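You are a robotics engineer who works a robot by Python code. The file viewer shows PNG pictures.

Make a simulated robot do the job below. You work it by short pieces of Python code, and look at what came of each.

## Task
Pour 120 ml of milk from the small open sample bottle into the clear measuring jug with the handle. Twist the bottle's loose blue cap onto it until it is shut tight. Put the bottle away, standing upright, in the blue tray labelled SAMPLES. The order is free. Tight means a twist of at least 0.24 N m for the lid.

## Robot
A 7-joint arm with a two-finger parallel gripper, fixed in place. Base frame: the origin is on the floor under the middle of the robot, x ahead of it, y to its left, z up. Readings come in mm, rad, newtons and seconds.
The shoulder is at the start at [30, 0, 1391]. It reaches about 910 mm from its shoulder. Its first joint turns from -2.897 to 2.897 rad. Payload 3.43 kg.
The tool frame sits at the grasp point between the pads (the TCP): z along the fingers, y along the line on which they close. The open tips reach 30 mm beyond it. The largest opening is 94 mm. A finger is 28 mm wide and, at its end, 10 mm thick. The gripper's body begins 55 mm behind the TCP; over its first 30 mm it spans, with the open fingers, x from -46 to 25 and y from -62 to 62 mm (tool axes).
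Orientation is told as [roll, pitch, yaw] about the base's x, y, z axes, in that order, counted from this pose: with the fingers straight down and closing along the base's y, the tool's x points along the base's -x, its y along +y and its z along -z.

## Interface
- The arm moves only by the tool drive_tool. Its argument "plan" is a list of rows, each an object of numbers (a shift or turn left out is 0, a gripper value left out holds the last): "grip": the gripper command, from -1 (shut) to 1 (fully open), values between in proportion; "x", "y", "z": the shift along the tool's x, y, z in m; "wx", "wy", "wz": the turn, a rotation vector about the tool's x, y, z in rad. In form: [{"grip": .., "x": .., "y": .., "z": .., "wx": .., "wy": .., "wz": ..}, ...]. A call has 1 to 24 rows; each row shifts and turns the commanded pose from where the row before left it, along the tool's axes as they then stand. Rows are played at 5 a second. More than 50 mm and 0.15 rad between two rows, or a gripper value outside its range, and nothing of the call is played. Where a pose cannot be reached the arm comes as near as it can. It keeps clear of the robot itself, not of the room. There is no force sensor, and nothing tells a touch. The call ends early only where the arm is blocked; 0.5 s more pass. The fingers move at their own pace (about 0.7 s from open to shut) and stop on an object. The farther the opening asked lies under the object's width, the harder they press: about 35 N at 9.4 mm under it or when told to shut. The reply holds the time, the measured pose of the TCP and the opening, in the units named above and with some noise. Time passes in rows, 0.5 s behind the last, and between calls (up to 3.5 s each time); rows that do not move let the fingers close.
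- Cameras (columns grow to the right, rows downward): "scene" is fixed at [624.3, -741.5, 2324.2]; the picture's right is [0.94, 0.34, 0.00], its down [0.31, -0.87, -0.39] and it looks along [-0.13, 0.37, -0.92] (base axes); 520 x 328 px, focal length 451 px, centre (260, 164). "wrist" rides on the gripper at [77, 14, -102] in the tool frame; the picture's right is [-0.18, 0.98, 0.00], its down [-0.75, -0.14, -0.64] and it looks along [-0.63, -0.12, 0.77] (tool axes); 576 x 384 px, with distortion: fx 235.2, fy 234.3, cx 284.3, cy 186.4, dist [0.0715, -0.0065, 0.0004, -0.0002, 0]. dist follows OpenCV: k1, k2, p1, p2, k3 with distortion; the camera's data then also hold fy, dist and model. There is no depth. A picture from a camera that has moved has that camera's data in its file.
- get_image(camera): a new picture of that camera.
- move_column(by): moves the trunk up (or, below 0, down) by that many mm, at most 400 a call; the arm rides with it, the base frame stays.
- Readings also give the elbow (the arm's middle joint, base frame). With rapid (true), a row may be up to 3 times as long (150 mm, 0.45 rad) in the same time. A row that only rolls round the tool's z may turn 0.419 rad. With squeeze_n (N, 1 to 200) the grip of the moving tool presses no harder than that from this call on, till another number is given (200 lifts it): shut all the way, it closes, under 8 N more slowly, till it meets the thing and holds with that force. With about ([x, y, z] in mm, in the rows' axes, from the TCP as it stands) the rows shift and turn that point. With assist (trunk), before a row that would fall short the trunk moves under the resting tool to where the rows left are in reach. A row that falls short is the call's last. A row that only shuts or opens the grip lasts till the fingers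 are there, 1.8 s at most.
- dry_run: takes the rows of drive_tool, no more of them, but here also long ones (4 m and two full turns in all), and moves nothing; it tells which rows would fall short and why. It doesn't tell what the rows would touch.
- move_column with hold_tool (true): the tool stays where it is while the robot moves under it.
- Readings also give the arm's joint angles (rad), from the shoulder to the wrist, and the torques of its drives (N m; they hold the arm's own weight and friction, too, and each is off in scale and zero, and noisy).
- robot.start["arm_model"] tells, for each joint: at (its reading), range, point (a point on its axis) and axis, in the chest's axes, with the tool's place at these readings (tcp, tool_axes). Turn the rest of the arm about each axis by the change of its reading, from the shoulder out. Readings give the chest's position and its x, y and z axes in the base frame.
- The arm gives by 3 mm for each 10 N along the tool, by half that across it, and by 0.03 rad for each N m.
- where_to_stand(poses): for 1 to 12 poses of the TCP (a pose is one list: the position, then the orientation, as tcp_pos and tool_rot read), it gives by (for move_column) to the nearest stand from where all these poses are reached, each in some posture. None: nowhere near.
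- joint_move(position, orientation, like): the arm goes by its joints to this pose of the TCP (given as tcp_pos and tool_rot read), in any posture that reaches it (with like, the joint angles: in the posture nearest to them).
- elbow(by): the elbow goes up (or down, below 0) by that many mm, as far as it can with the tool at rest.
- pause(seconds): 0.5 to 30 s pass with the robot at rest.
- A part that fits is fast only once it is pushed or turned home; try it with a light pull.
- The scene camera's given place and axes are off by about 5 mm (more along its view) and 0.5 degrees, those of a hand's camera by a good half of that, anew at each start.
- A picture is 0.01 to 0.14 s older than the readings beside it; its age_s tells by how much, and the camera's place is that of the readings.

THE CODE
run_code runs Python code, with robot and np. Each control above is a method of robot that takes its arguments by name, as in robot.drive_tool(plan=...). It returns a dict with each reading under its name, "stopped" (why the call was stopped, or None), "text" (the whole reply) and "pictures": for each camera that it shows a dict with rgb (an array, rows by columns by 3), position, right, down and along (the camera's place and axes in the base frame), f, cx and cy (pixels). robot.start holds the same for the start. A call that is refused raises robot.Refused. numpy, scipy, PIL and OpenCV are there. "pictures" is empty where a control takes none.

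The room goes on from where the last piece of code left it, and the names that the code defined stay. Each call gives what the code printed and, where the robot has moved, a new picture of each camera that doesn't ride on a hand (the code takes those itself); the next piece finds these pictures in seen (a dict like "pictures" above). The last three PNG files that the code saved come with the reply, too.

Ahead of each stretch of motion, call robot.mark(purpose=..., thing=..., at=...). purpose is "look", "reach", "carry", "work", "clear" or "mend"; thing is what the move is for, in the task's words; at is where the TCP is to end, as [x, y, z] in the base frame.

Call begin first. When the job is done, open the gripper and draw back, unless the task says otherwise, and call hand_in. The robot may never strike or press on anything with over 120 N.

Request:
begin()

```text
The code runs in /workdir/runs/start0.
t: 0.0
tcp_pos: [364.5, -115.5, 1337.2]
tool_rot: [-0.001, 0.0, -0.001]
finger_gap: 94.0
joint angles: [0.389, 0.133, 0.061, 2.199, -0.01, 0.81, -0.321]
joint torques: [0.79, -10.45, 0.68, -6.81, -0.04, -0.19, 0.07]
elbow: [110.2, -33.1, 1747.1]
trunk travel left (down, up): [-400.0, 190.0]
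chest position: [0.2, 0.5, 1390.9]
chest axes: [[1.0, 0.0, -0.0002], [0.0, 1.0, 0.0], [0.0002, 0.0, 1.0]]
at 0 s; pictures: scene
```

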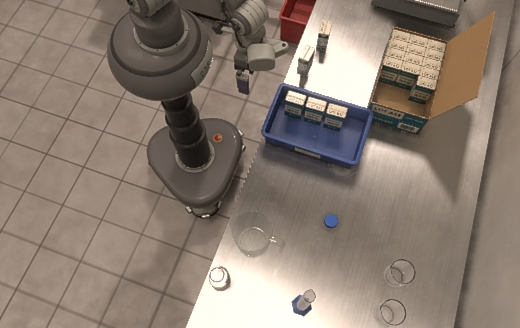

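```python
import numpy as np, cv2, json
from PIL import Image
print({k:(v if k!='pictures' else None) for k,v in robot.start.items()})
def save(p,name,scale=1,box=None):
    im=Image.fromarray(np.asarray(p['rgb']).astype(np.uint8))
    if box: im=im.crop(box)
    im=im.resize((int(im.width*scale),int(im.height*scale)),Image.BICUBIC)
    im.save(name)
r=robot.get_image(camera='scene'); ps=r['pictures']['scene']
print({k:v for k,v in ps.items() if k!='rgb'})
save(ps,'s0.png',3)
r=robot.get_image(camera='wrist'); pw=r['pictures']['wrist']
print({k:v for k,v in pw.items() if k!='rgb'})
save(pw,'w0.png',2)
save(ps,'s0c.png',5,(180,190,430,328))
```

```text
{'stopped': None, 'text': 't: 0.0\ntcp_pos: [364.5, -115.5, 1337.2]\ntool_rot: [-0.001, 0.0, -0.001]\nfinger_gap: 94.0\njoint angles: [0.389, 0.133, 0.061, 2.199, -0.01, 0.81, -0.321]\njoint torques: [0.79, -10.45, 0.68, -6.81, -0.04, -0.19, 0.07]\nelbow: [110.2, -33.1, 1747.1]\ntrunk travel left (down, up): [-400.0, 190.0]\nchest position: [0.2, 0.5, 1390.9]\nchest axes: [[1.0, 0.0, -0.0002], [0.0, 1.0, 0.0], [0.0002, 0.0, 1.0]]', 't': 0.0, 'tcp_pos': [364.5, -115.5, 1337.2], 'tool_rot': [-0.001, 0.0, -0.001], 'finger_gap': 94.0, 'joint angles': [0.389, 0.133, 0.061, 2.199, -0.01, 0.81, -0.321], 'joint torques': [0.79, -10.45, 0.68, -6.81, -0.04, -0.19, 0.07], 'elbow': [110.2, -33.1, 1747.1], 'trunk travel left (down, up)': [-400.0, 190.0], 'chest position': [0.2, 0.5, 1390.9], 'chest axes': [[1.0, 0.0, -0.0002], [0.0, 1.0, 0.0], [0.0002, 0.0, 1.0]], 'pictures': None, 'arm_model': {'at': [0.38921, 0.1323, 0.06161, 2.19981, -0.01117, 0.80966, -0.32044], 'range': [[-2.86234, 2.86234], [-1.46608, 2.05949], [-2.56563, 2.56563], [0.03491, 2.56563], [-2.86234, 2.86234], [-2.00713, 2.00713], [-3.00197, 3.00197]], 'point': [[29.8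, 0.1, -165.4], [29.8, 0.1, 0.2], [43.1, -5.4, 108.5], [109.4, -30.1, 356.1], [207.7, -63.2, 309.2], [364.8, -115.3, 151.6], [364.8, -115.3, 81.6]], 'axis': [[0.0002, 0.0, -1.0], [0.3794, 0.9252, 0.0], [0.1219, -0.05, 0.9913], [0.3222, 0.9466, 0.0081], [0.6874, -0.228, -0.6896], [0.315, 0.9491, 0.0001], [0.0003, 0.0, -1.0]], 'slides': [False, False, False, False, False, False, False], 'tcp': [364.8, -115.3, -53.4], 'tool_axes': [[-1.0, 0.0, -0.0003], [0.0, 1.0, 0.0], [0.0003, 0.0, -1.0]]}}
{'position': array([ 624.3, -741.5, 2324.2]), 'right': array([0.94  , 0.3412, 0.    ]), 'down': array([ 0.3143, -0.8659, -0.3891]), 'along': array([-0.1328,  0.3658, -0.9212]), 'f': 450.6, 'cx': 260.0, 'cy': 164.0, 'age_s': 0.043}
{'position': array([ 289.1, -101.3, 1437.2]), 'right': array([ 1.841e-01,  9.829e-01, -5.000e-04]), 'down': array([ 0.7544, -0.1409,  0.6411]), 'along': array([ 0.6301, -0.1184, -0.7674]), 'f': 235.2, 'cx': 284.3, 'cy': 186.4, 'fy': 234.3, 'dist': array([ 0.0715, -0.0065,  0.0004, -0.0002,  0.    ]), 'model': 'radial', 'age_s': 0.028}
at 0 s; pictures: s0.png, w0.png, s0c.png
```

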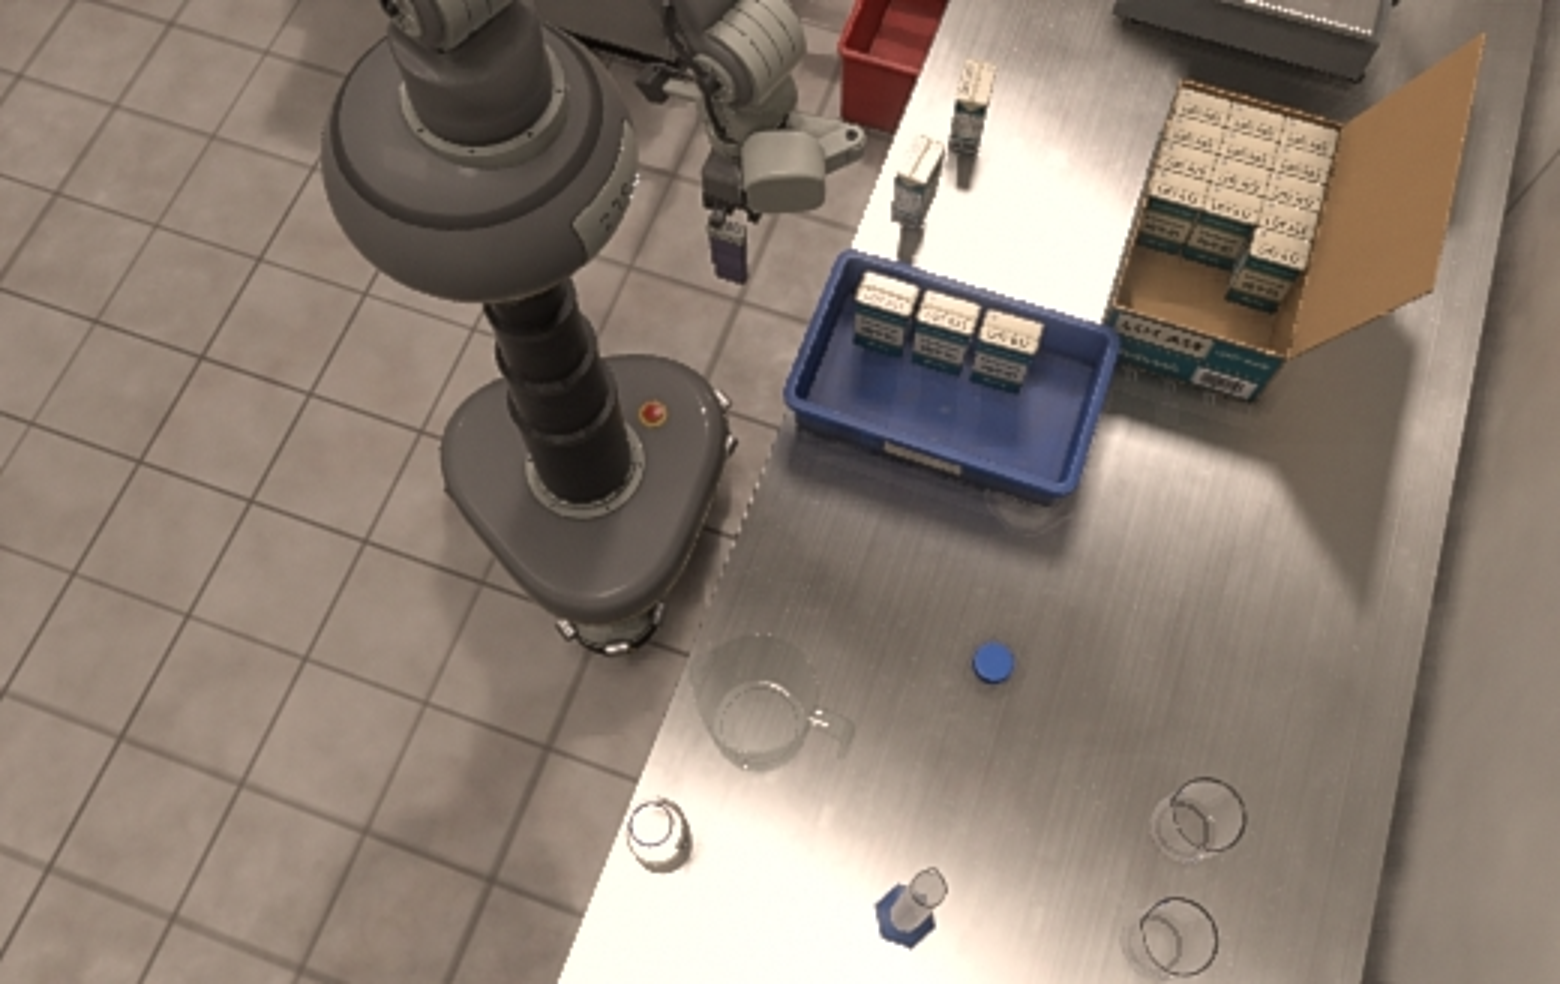

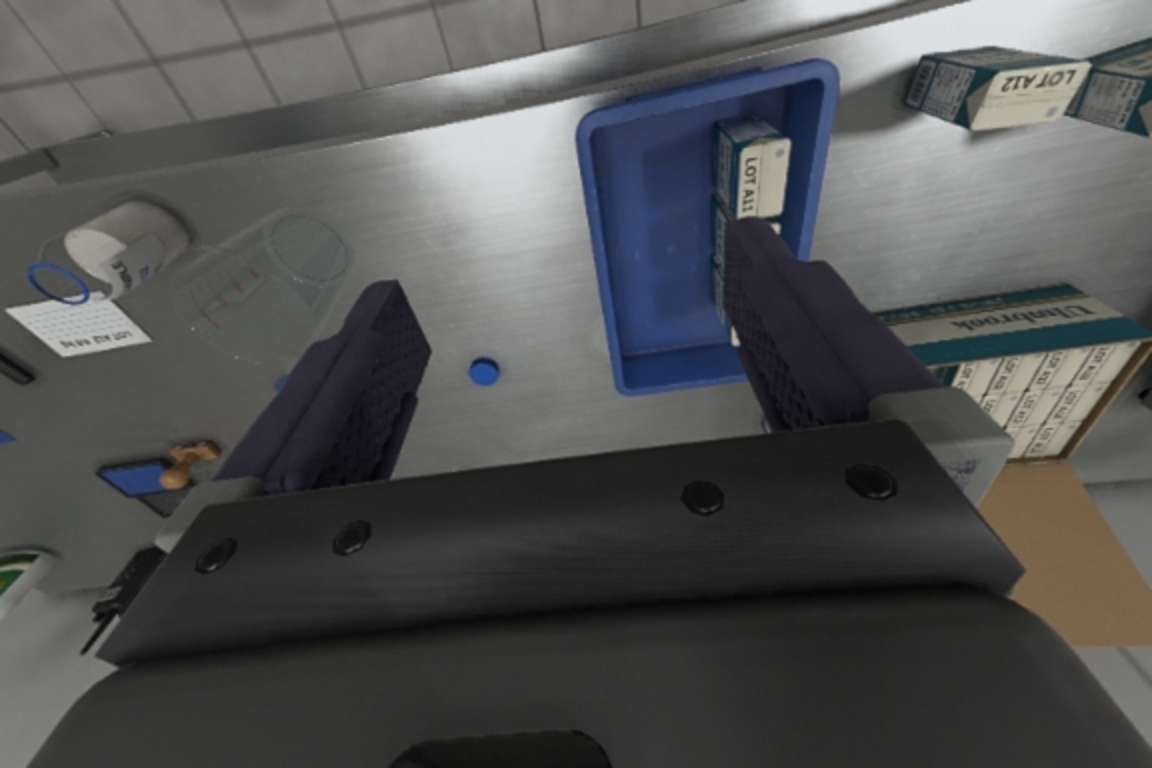

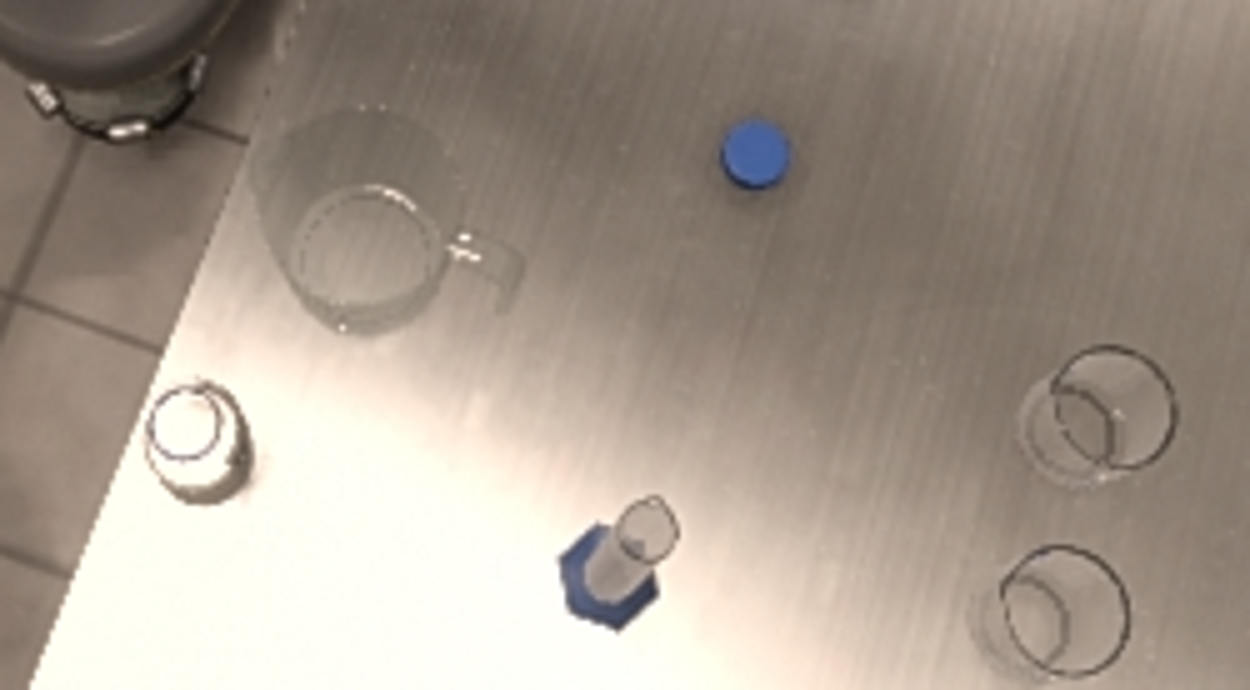

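```python
from scipy.spatial.transform import Rotation as Rot
def ray(p,u,v):
    if 'dist' in p:
        K=np.array([[p['f'],0,p['cx']],[0,p['fy'],p['cy']],[0,0,1]])
        x,y=cv2.undistortPointsIter(np.array([[[u,v]]],float),K,np.array(p['dist']),None,None,(3,50,1e-9))[0,0]
    else: x,y=(u-p['cx'])/p['f'],(v-p['cy'])/p['f']
    d=p['right']*x+p['down']*y+p['along']
    return np.array(p['position']),d/np.linalg.norm(d)
def proj(p,X):
    X=np.atleast_2d(X)-p['position']
    x=X@p['right']/(X@p['along']); y=X@p['down']/(X@p['along'])
    if 'dist' in p:
        k1,k2,p1,p2,k3=p['dist']; r2=x*x+y*y; s=1+k1*r2+k2*r2*r2
        x,y=x*s+2*p1*x*y+p2*(r2+2*x*x), y*s+p1*(r2+2*y*y)+2*p2*x*y
    return np.c_[p['f']*x+p['cx'],p.get('fy',p['f'])*y+p['cy']]
def onz(p,u,v,z):
    o,d=ray(p,u,v); return o+d*(z-o[2])/d[2]
def tri(*obs):
    A=np.zeros((3,3));b=np.zeros(3);R=[]
    for p,u,v in obs:
        o,d=ray(p,u,v);M=np.eye(3)-np.outer(d,d);A+=M;b+=M@o;R.append((o,M))
    X=np.linalg.solve(A,b)
    return X.round(1),[round(float(np.linalg.norm(M@(X-o))),1) for o,M in R]
def avg(cam,n=8):
    P=[robot.get_image(camera=cam)['pictures'][cam] for i in range(n)]
    p=dict(P[-1]); p['rgb']=np.mean([q['rgb'] for q in P],0)
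    for k in('position','right','down','along'): p[k]=np.mean([q[k] for q in P],0)
    return p
ps0=avg('scene');pw0=avg('wrist')
print('cap',tri((ps0,331,220.5),(pw0,242,186)))
print('bottle mouth',tri((ps0,216.8,274.5),(pw0,29,141.5)))
print('jug base',tri((ps0,253.5,240),(pw0,154,124)))
save(pw0,'w0c.png',6,(0,80,210,210))
save(ps0,'s0c.png',10,(195,200,295,300))
```

```text
cap (array([ 698.6, -296.2,  917.4]), [7.4, 7.4])
bottle mouth (array([ 433.8, -591. , 1038.9]), [6.4, 6.4])
jug base (array([ 483.4, -439.1,  916.6]), [8.8, 8.8])
at 0 s; pictures: w0c.png, s0c.png
```

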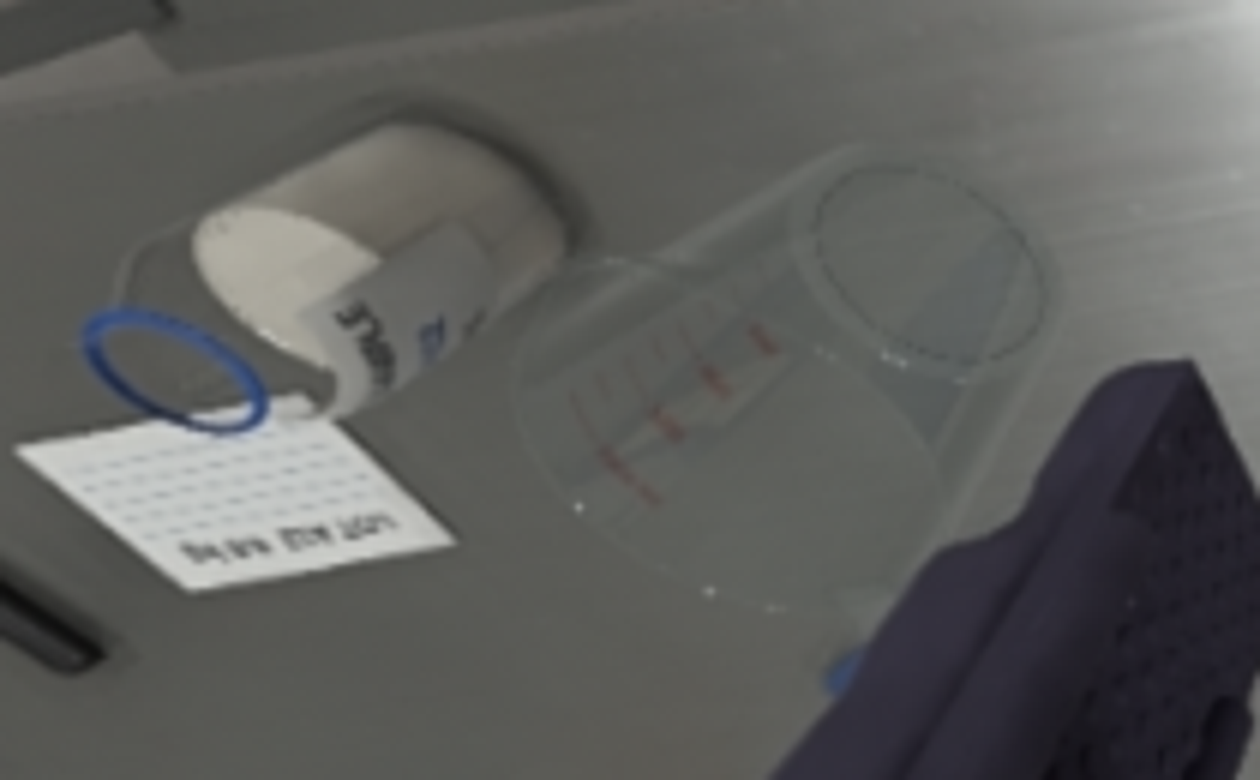

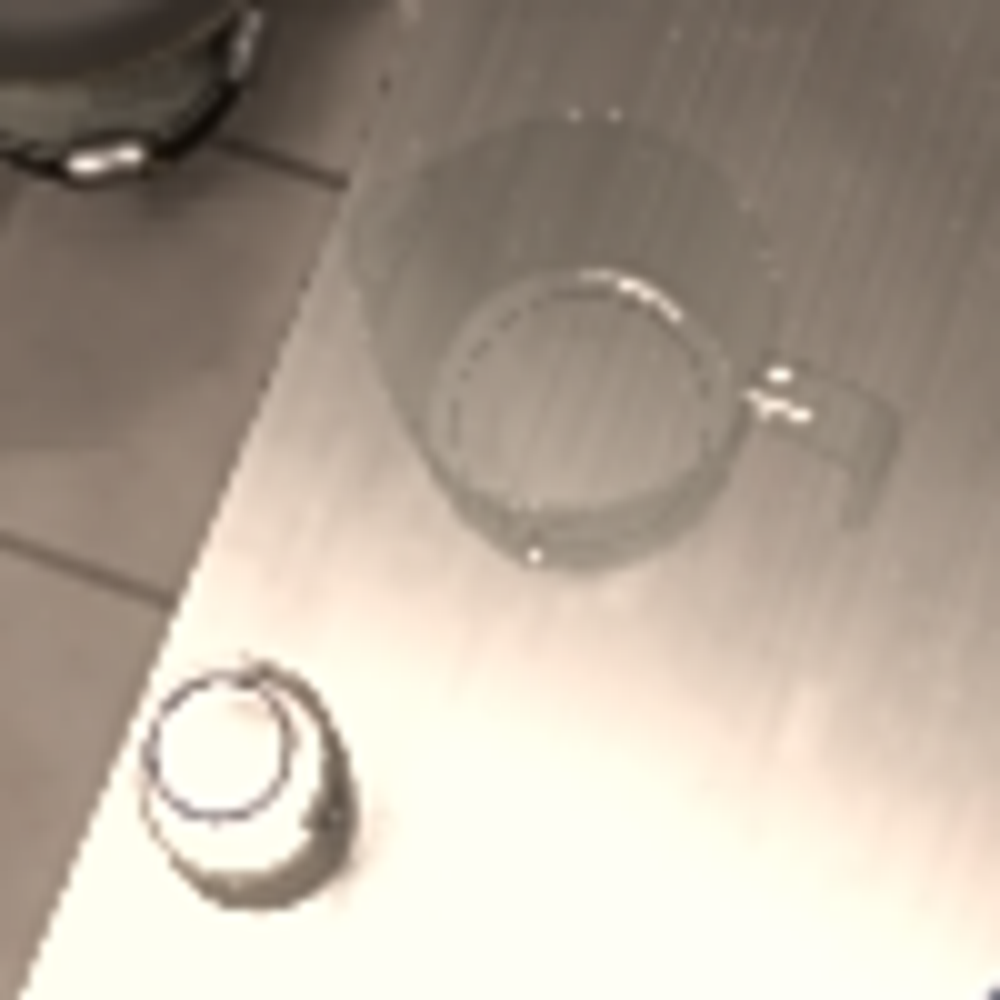

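```python
def draw(p,pts,name,scale,box,cols=None):
    im=Image.fromarray(np.clip(p['rgb'],0,255).astype(np.uint8)).crop(box)
    im=np.array(im.resize((int(im.width*scale),int(im.height*scale)),Image.BICUBIC))
    C=[(255,0,0),(0,255,0),(0,128,255),(255,255,0),(255,0,255),(0,255,255)]
    for i,P in enumerate(pts):
        for u,v in proj(p,P):
            cv2.circle(im,(int(round((u+.5-box[0])*scale-.5)),int(round((v+.5-box[1])*scale-.5))),1 if len(np.atleast_2d(P))>12 else 3,C[i%6],-1)
    Image.fromarray(im).save(name)
T=np.array([364.5,-115.5,1337.2])
draw(ps0,[[T,T+[0,0,55],T+[0,0,135],T+[0,0,205]],[pw0['position']],[T+[0,47,-30],T+[0,-47,-30]],[T+[50,0,135],T+[100,0,135],T+[150,0,135]]],'a.png',10,(195,0,305,100))
save(pw0,'b.png',2.5)
for uv in [(186,327),(230,222),(262,140),(316,0)]: print(onz(ps0,*uv,905))
for uv in [(262,133),(283,84),(372,110),(357,166)]: print(onz(ps0,*uv,975))
```

```text
[ 392.46422452 -746.12972919  905.        ]
[ 397.92648709 -403.05567202  905.        ]
[395.19168811 -89.90445613 905.        ]
[386.96608475 575.34041445 905.        ]
[397.65503537 -97.56612427 975.        ]
[401.64861407 108.67628374 975.        ]
[721.76513106 113.73847214 975.        ]
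[ 728.01599645 -104.99227607  975.        ]
at 0 s; pictures: a.png, b.png
```

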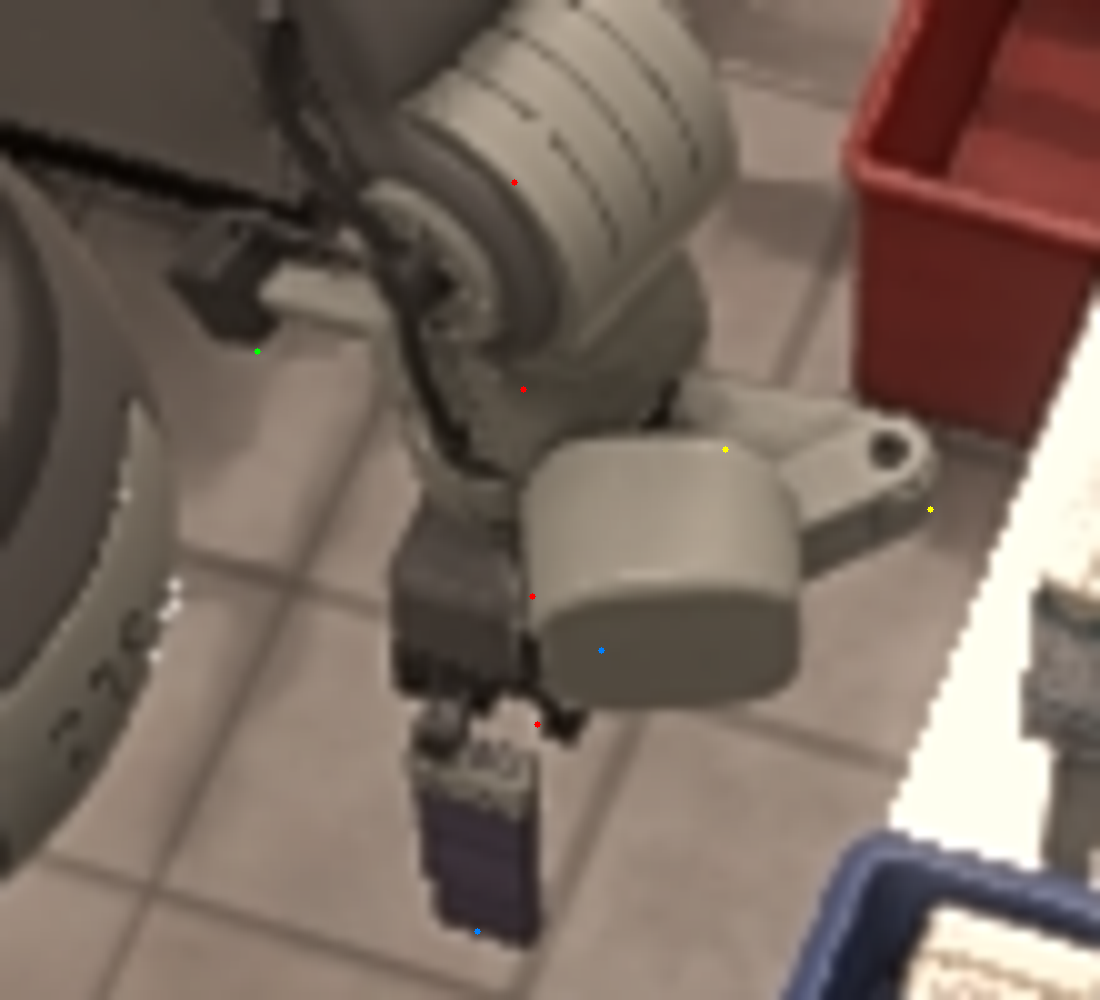

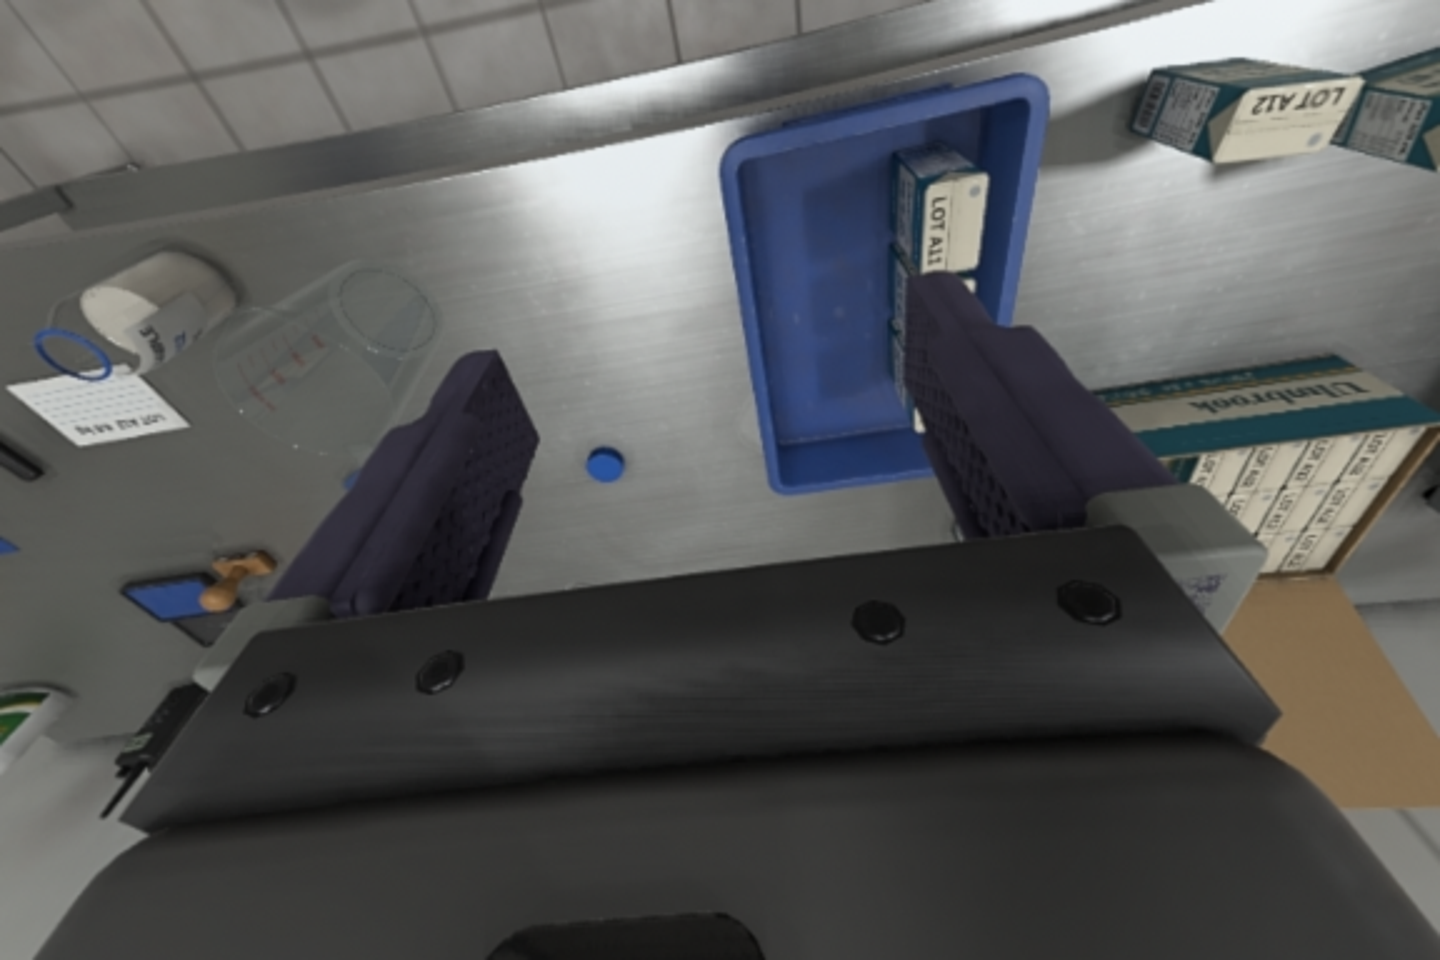

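```python
from scipy.optimize import least_squares
AM=robot.start['arm_model']
q_at=np.array(AM['at']);QR=np.array(AM['range']);AP=np.array(AM['point']);AX=np.array(AM['axis']);AX/=np.linalg.norm(AX,axis=1)[:,None]
R0=np.diag([-1.,1,-1])
def fk(q,chest=(0.2,0.5,1390.9),full=False):
    R=np.eye(3);t=np.zeros(3);pts=[];axs=[]
    for i in range(7):
        pts.append(R@AP[i]+t+chest);axs.append(R@AX[i])
        Ri=Rot.from_rotvec(AX[i]*(q[i]-q_at[i])).as_matrix()
        t=t+R@(AP[i]-Ri@AP[i]);R=R@Ri
    p=R@np.array(AM['tcp'])+t+chest; Rt=R@np.array(AM['tool_axes']).T
    return (p,Rt,np.array(pts),np.array(axs)) if full else (p,Rt)
def rpy2R(r): return Rot.from_euler('xyz',r).as_matrix()@R0
def R2rpy(R): return Rot.from_matrix(R@R0.T).as_euler('xyz')
def ik(p,R,q0,cz=1390.9,w=0.02):
    q0=np.clip(q0,QR[:,0]+.02,QR[:,1]-.02)
    def f(q):
        a,B=fk(q,(0.2,0.5,cz)); return np.r_[(a-p)/10,Rot.from_matrix(B@R.T).as_rotvec()*30,w*(q-q0)]
    s=least_squares(f,q0,bounds=(QR[:,0],QR[:,1])); return s.x,np.linalg.norm(s.fun[:6])
def Rz(a): return Rot.from_euler('z',a,degrees=True).as_matrix()
def Rx(a): return Rot.from_euler('x',a,degrees=True).as_matrix()
def Ry(a): return Rot.from_euler('y',a,degrees=True).as_matrix()
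Rup=np.array([[0,0,1.],[0,-1,0],[1,0,0]]).T
np.set_printoptions(precision=2,suppress=True,linewidth=160)
rng=np.random.default_rng(0)
for cz in (1390,1250,1100):
  for yaw in (0,-20):
    print('cz',cz,'yaw',yaw)
    seen_=[]
    for k in range(12):
        q0=q_at+rng.normal(size=7)*[.3,.3,.2,.3,2,1,2]
        q,e=ik(np.array([434,-591,970]),Rz(yaw)@Rup,q0,cz)
        if e<.05:
            key=(np.sign(q[5]),np.sign(q[6]),np.sign(q[4]))
            if key in seen_: continue
            seen_.append(key)
            q2=q.copy()
            for a in np.linspace(0,1,6): q2,e2=ik(np.array([434+49*a,-591+60*a,970+110*a]),Rz(yaw)@Rx(-100*a)@Rup,q2,cz)
            print(q,fk(q,(0,0,cz),True)[2][3].round(),'->',q2,round(e2,2))
```

```text
cz 1390 yaw 0
cz 1390 yaw -20
[1.2  2.04 0.08 0.35 2.07 1.09 0.59] [ 143. -286. 1191.] -> [ 0.97  1.51 -0.13  1.24  2.49  1.33 -1.41] 0.0
[ 1.28  2.06  0.45  0.36 -1.45 -1.01 -2.58] [ 134. -288. 1189.] -> [ 0.26  2.06 -1.61  1.46  0.26 -1.33 -3.  ] 13.1
cz 1250 yaw 0
[1.27 1.66 0.07 0.69 1.74 1.32 0.76] [ 139. -342. 1180.] -> [ 1.14  1.25  0.01  1.26  1.93  1.31 -1.16] 0.0
[ 1.22  1.66 -0.06  0.69 -1.28 -1.36 -2.37] [ 150. -338. 1180.] -> [ 0.53  2.06 -1.92  1.32  0.53 -1.72 -3.  ] 6.01
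[ 0.88  2.02 -1.57  0.69 -2.86  1.62  1.23] [ 209. -277. 1093.] -> [ 0.52  2.06 -1.79  1.26 -2.61  1.71 -0.14] 0.0
cz 1250 yaw -20
[ 1.44  1.54  0.45  1.15 -1.26 -0.99 -2.9 ] [  93. -360. 1227.] -> [ 0.28  2.06 -1.76  1.59  0.38 -1.44 -3.  ] 5.42
[1.81 2.06 1.47 1.15 0.45 0.35 0.67] [  -8. -319. 1076.] -> [ 1.83  2.03  1.61  1.53  0.02 -0.04 -0.65] 0.0
[ 0.59  1.94 -1.29  1.15 -2.86  1.5   1.18] [ 288. -216. 1108.] -> [ 0.28  2.06 -1.64  1.53 -2.66  1.44 -0.13] 0.0
cz 1100 yaw 0
[1.35 1.26 0.2  1.09 1.64 1.24 0.75] [ 117. -347. 1175.] -> [ 1.24  0.95  0.18  1.38  1.78  1.17 -1.01] 0.0
[ 1.56  1.35  0.64  1.09 -1.89 -1.   -2.35] [  57. -362. 1149.] -> [ 1.71  1.21  1.27  1.32 -2.86 -0.45 -3.  ] 11.51
[ 0.71  1.86 -1.66  1.09 -2.86  1.8   1.51] [ 270. -257. 1000.] -> [ 0.57  1.98 -2.09  1.39 -2.54  1.73  0.21] 0.0
cz 1100 yaw -20
[1.36 1.14 0.27 1.43 2.07 1.04 0.36] [ 111. -336. 1221.] -> [ 1.03  0.82 -0.03  1.65  2.32  1.09 -1.26] 0.0
[ 0.48  1.85 -1.56  1.43 -2.86  1.57  1.52] [ 322. -194.  998.] -> [ 0.38  2.06 -2.06  1.65 -2.69  1.45  0.3 ] 0.0
[ 0.87  1.19 -0.5   1.43 -0.64 -1.41 -2.44] [ 241. -279. 1206.] -> [ 0.31  1.91 -1.88  1.65  0.32 -1.51 -3.  ] 0.0
at 0 s; pictures: none, as the robot has not moved
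```

```python
LOG=[]
def rd(r):
    global cur
    cur=r; LOG.append({k:v for k,v in r.items() if k not in('pictures','text')})
    print('t',r['t'],'tcp',r['tcp_pos'],'rot',r['tool_rot'],'gap',r['finger_gap'],'stopped',r['stopped'],'\n q',r['joint angles'],'tau',r['joint torques'],'chest',r['chest position'][2])
    return r
robot.mark(purpose='reach',thing='sample bottle',at=[434,-591,970])
r=rd(robot.move_column(by=-220))
pw1=avg('wrist');save(pw1,'w1.png',2.5)
print(pw1['position'])
print(robot.get_image(camera='wrist').keys())
```

```text
t 3.1 tcp [367.4, -115.5, 1119.2] rot [-0.001, 0.0, -0.001] gap 94.0 stopped None 
 q [0.386, 0.133, 0.058, 2.197, -0.01, 0.81, -0.321] tau [0.46, -10.19, 0.58, -6.49, -0.05, -0.24, 0.11] chest 1172.0
[ 290.4 -102.  1220. ]
dict_keys(['stopped', 'text', 'taken', 'pictures'])
at 3 s; pictures: scene, w1.png
```

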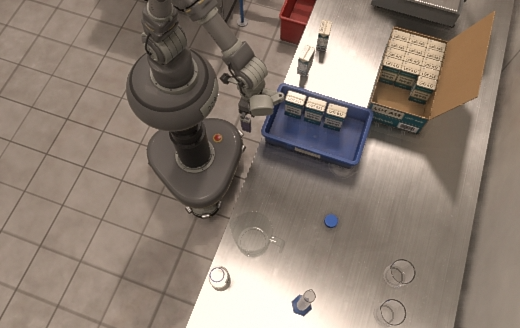

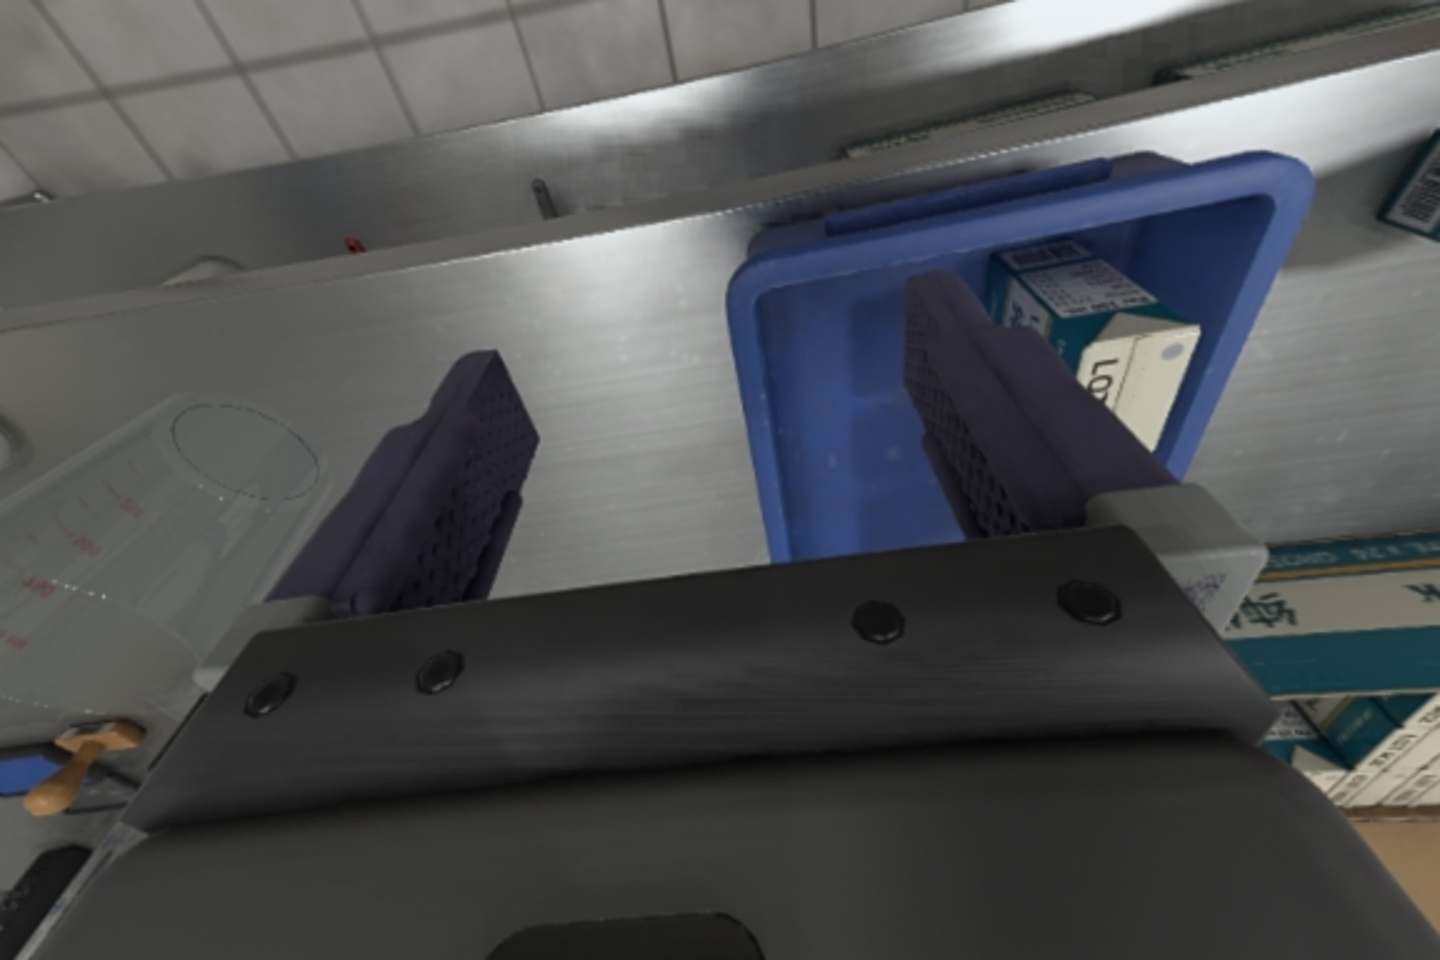

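```python
from scipy.spatial.transform import Slerp
def mkrows(p0,R0_,poses):
    rows=[];p,R=np.array(p0,float),R0_
    for P,Q,g in poses:
        d=R.T@(np.array(P)-p)/1000; w=Rot.from_matrix(R.T@Q).as_rotvec()
        row=dict(x=float(d[0]),y=float(d[1]),z=float(d[2]),wx=float(w[0]),wy=float(w[1]),wz=float(w[2]))
        if g is not None: row['grip']=float(g)
        rows.append(row);p,R=np.array(P,float),Q
    return rows
def meas(r=None):
    r=r or cur
    return np.array(r['tcp_pos']),rpy2R(r['tool_rot'])
cz=1172.
qn=np.array(cur['joint angles'])
RA=Rz(-12)@Ry(28)@Rup; pA=np.array([335,-520,1095.])
qA,e=ik(pA,RA,np.array([1.2,.7,0.1,1.7,1.6,1.2,.7]),cz);print(qA,e)
RB=Rz(-8)@Rup; pB=np.array([345,-578,985.])
qB,e=ik(pB,RB,qA,cz);print(qB,e)
for a in np.linspace(0,1,9):
    p,R,pts,_=fk(qn+(qA-qn)*a,(0,0,cz),True);print(p.round(),R[:,2],R[:,0],pts[3].round(),pts[5].round())
```

```text
[ 1.26  0.69 -0.07  1.78  1.62  0.94  0.79] 4.828122733170088e-06
[1.44 1.25 0.11 1.36 1.79 1.33 0.49] 1.780870220772142e-05
[ 366. -116. 1119.] [ 0. -0. -1.] [-1.  0. -0.] [ 110.  -30. 1528.] [ 365. -116. 1324.]
[ 377. -136. 1110.] [ 0.05  0.14 -0.99] [-0.92  0.39  0.01] [ 127.  -51. 1521.] [ 367. -166. 1313.]
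[ 390. -164. 1104.] [ 0.14  0.26 -0.96] [-0.7   0.71  0.09] [ 140.  -75. 1513.] [ 361. -218. 1300.]
[ 403. -202. 1100.] [ 0.28  0.33 -0.9 ] [-0.37  0.9   0.22] [ 149. -103. 1503.] [ 347. -270. 1285.]
[ 413. -250. 1098.] [ 0.43  0.34 -0.83] [-0.02  0.93  0.37] [ 152. -132. 1491.] [ 324. -320. 1269.]
[ 415. -308. 1097.] [ 0.59  0.29 -0.75] [0.28 0.8  0.53] [ 149. -162. 1478.] [ 293. -368. 1252.]
[ 404. -375. 1097.] [ 0.73  0.18 -0.66] [0.49 0.54 0.68] [ 141. -192. 1463.] [ 255. -412. 1233.]
[ 378. -447. 1097.] [ 0.82  0.02 -0.57] [0.55 0.22 0.81] [ 126. -222. 1447.] [ 209. -451. 1213.]
[ 335. -521. 1095.] [ 0.86 -0.18 -0.47] [ 0.46 -0.1   0.88] [ 107. -249. 1429.] [ 158. -483. 1191.]
at 3 s; pictures: none, as the robot has not moved
```

```python
def ease(n,r=0.2):
    t=(np.arange(n)+.5)/n; v=np.minimum(1,np.minimum(t,1-t)/r) ; v=np.maximum(v,.15); s=np.cumsum(v);return s/s[-1]
CP,CR=meas(); CP=np.array([366.,-115.5,1119.]);CR=R0.copy()
def chk(rows):
    return max(np.linalg.norm([r['x'],r['y'],r['z']]) for r in rows),max(np.linalg.norm([r['wx'],r['wy'],r['wz']]) for r in rows)
def go(poses,dry=False,**kw):
    global CP,CR
    rows=mkrows(CP,CR,poses)
    if dry:
        print(chk(rows)); print(robot.dry_run(plan=rows)['text']); return
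    r=rd(robot.drive_tool(plan=rows,**kw))
    CP,CR=np.array(poses[-1][0],float),poses[-1][1]
    p,R=meas(r); print(' err',(p-CP).round(1),np.degrees(Rot.from_matrix(R@CR.T).as_rotvec()))
    return r
pA=np.array([330,-520,1105.])
qA,e=ik(pA,RA,qA,cz)
poses=[]
for s in ease(24,.12):
    _,R=fk(qn+(qA-qn)*s)
    poses.append((CP+(pA-CP)*s,R,1))
poses[-1]=(pA,RA,1)
go(poses,dry=True)
```

```text
(np.float64(0.019235033618045037), np.float64(0.16387904232928585))
every row is in reach
at 3 s; pictures: scene
```

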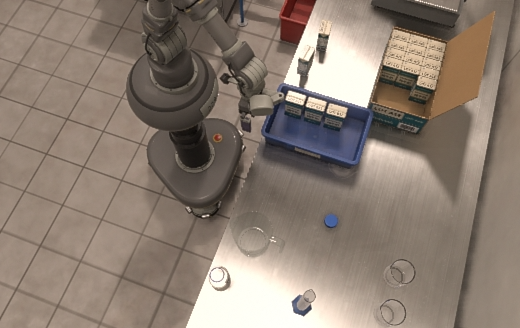

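```python
ss=np.linspace(0,1,200);Rs=[fk(qn+(qA-qn)*s)[1] for s in ss]
L=np.r_[0,np.cumsum([Rot.from_matrix(Rs[i].T@Rs[i+1]).magnitude() for i in range(199)])];print(L[-1])
poses=[]
for s in ease(24,.1):
    _,R=fk(qn+(qA-qn)*np.interp(s*L[-1],L,ss))
    poses.append((CP+(pA-CP)*s,R,1))
poses[-1]=(pA,RA,1)
c=chk(mkrows(CP,CR,poses));print(c)
if c[1]<.15:
    go(poses)
    pw2=avg('wrist');save(pw2,'w2.png',2.5)
```

```text
3.3531903770256553
(np.float64(0.018754157779509357), np.float64(0.154762620650098))
at 3 s; pictures: none, as the robot has not moved
```

```python
v=np.ones(24);v[0]=v[-1]=.5;v[1]=v[-2]=.9
poses=[]
for s in np.cumsum(v)/v.sum():
    _,R=fk(qn+(qA-qn)*np.interp(s*L[-1],L,ss))
    poses.append((CP+(pA-CP)*s,R,1))
poses[-1]=(pA,RA,1)
c=chk(mkrows(CP,CR,poses));print(c)
if c[1]<.15:
    go(poses)
    pw2=avg('wrist');save(pw2,'w2.png',2.5)
```

```text
(np.float64(0.017821933562399216), np.float64(0.14706982271043706))
t 8.5 tcp [329.8, -521.0, 1101.9] rot [0.003, 1.081, 2.939] gap 94.0 stopped None 
 q [1.148, 0.681, -0.232, 1.782, 1.653, 1.033, 0.813] tau [0.77, -18.98, -0.04, -6.56, 0.77, 0.6, 0.04] chest 1172.2
 err [-0.2 -1.  -3.1] [-0.07  0.08  0.24]
at 9 s; pictures: scene, w2.png
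```

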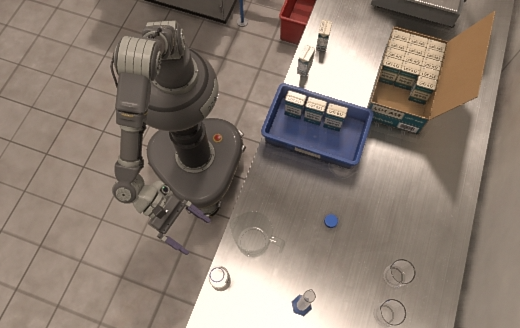

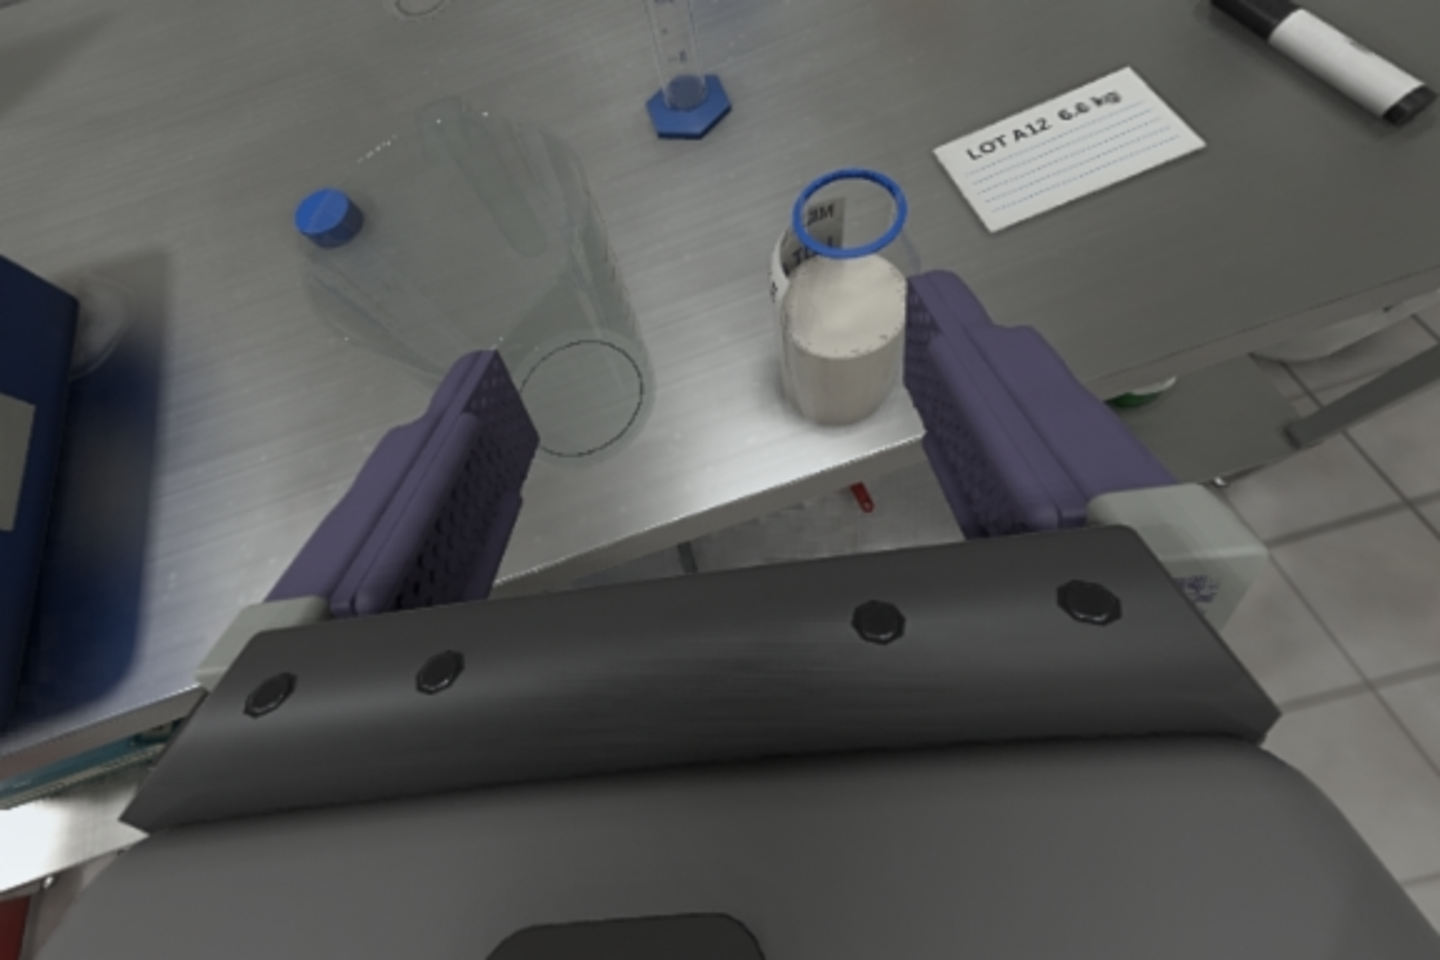

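```python
pw2=avg('wrist',24)
def crop(p,name,box,scale,gain=None,grid=10):
    a=np.asarray(p['rgb'],np.float32)[box[1]:box[3],box[0]:box[2]]
    if gain is not None:
        lo,hi=np.percentile(a,gain); a=(a-lo)/(hi-lo)*255
    a=np.clip(cv2.resize(a,None,fx=scale,fy=scale,interpolation=cv2.INTER_CUBIC),0,255).astype(np.uint8).copy()
    if grid:
        for u in range(-(-box[0]//grid)*grid,box[2],grid):
            x=int((u+.5-box[0])*scale); cv2.line(a,(x,0),(x,8),(255,255,0),1); cv2.putText(a,str(u),(x-12,22),0,.4,(255,255,0),1)
        for v in range(-(-box[1]//grid)*grid,box[3],grid):
            y=int((v+.5-box[1])*scale); cv2.line(a,(0,y),(8,y),(255,255,0),1); cv2.putText(a,str(v),(10,y+4),0,.4,(255,255,0),1)
    Image.fromarray(a).save(name); return a
_=crop(pw2,'a.png',(290,55,390,180),8)
_=crop(pw2,'b.png',(105,25,275,195),6,(3,97))
_=crop(pw2,'c.png',(360,15,500,105),8)
P=[robot.get_image(camera='wrist')['pictures']['wrist'] for i in range(10)]
print(np.std([p['position'] for p in P],0),np.std([p['along'] for p in P],0)*1000, pw2['position'])
```

```text
[0. 0. 0.] [0. 0. 0.] [ 275.6 -523.7 1217.8]
at 9 s; pictures: a.png, b.png, c.png
```

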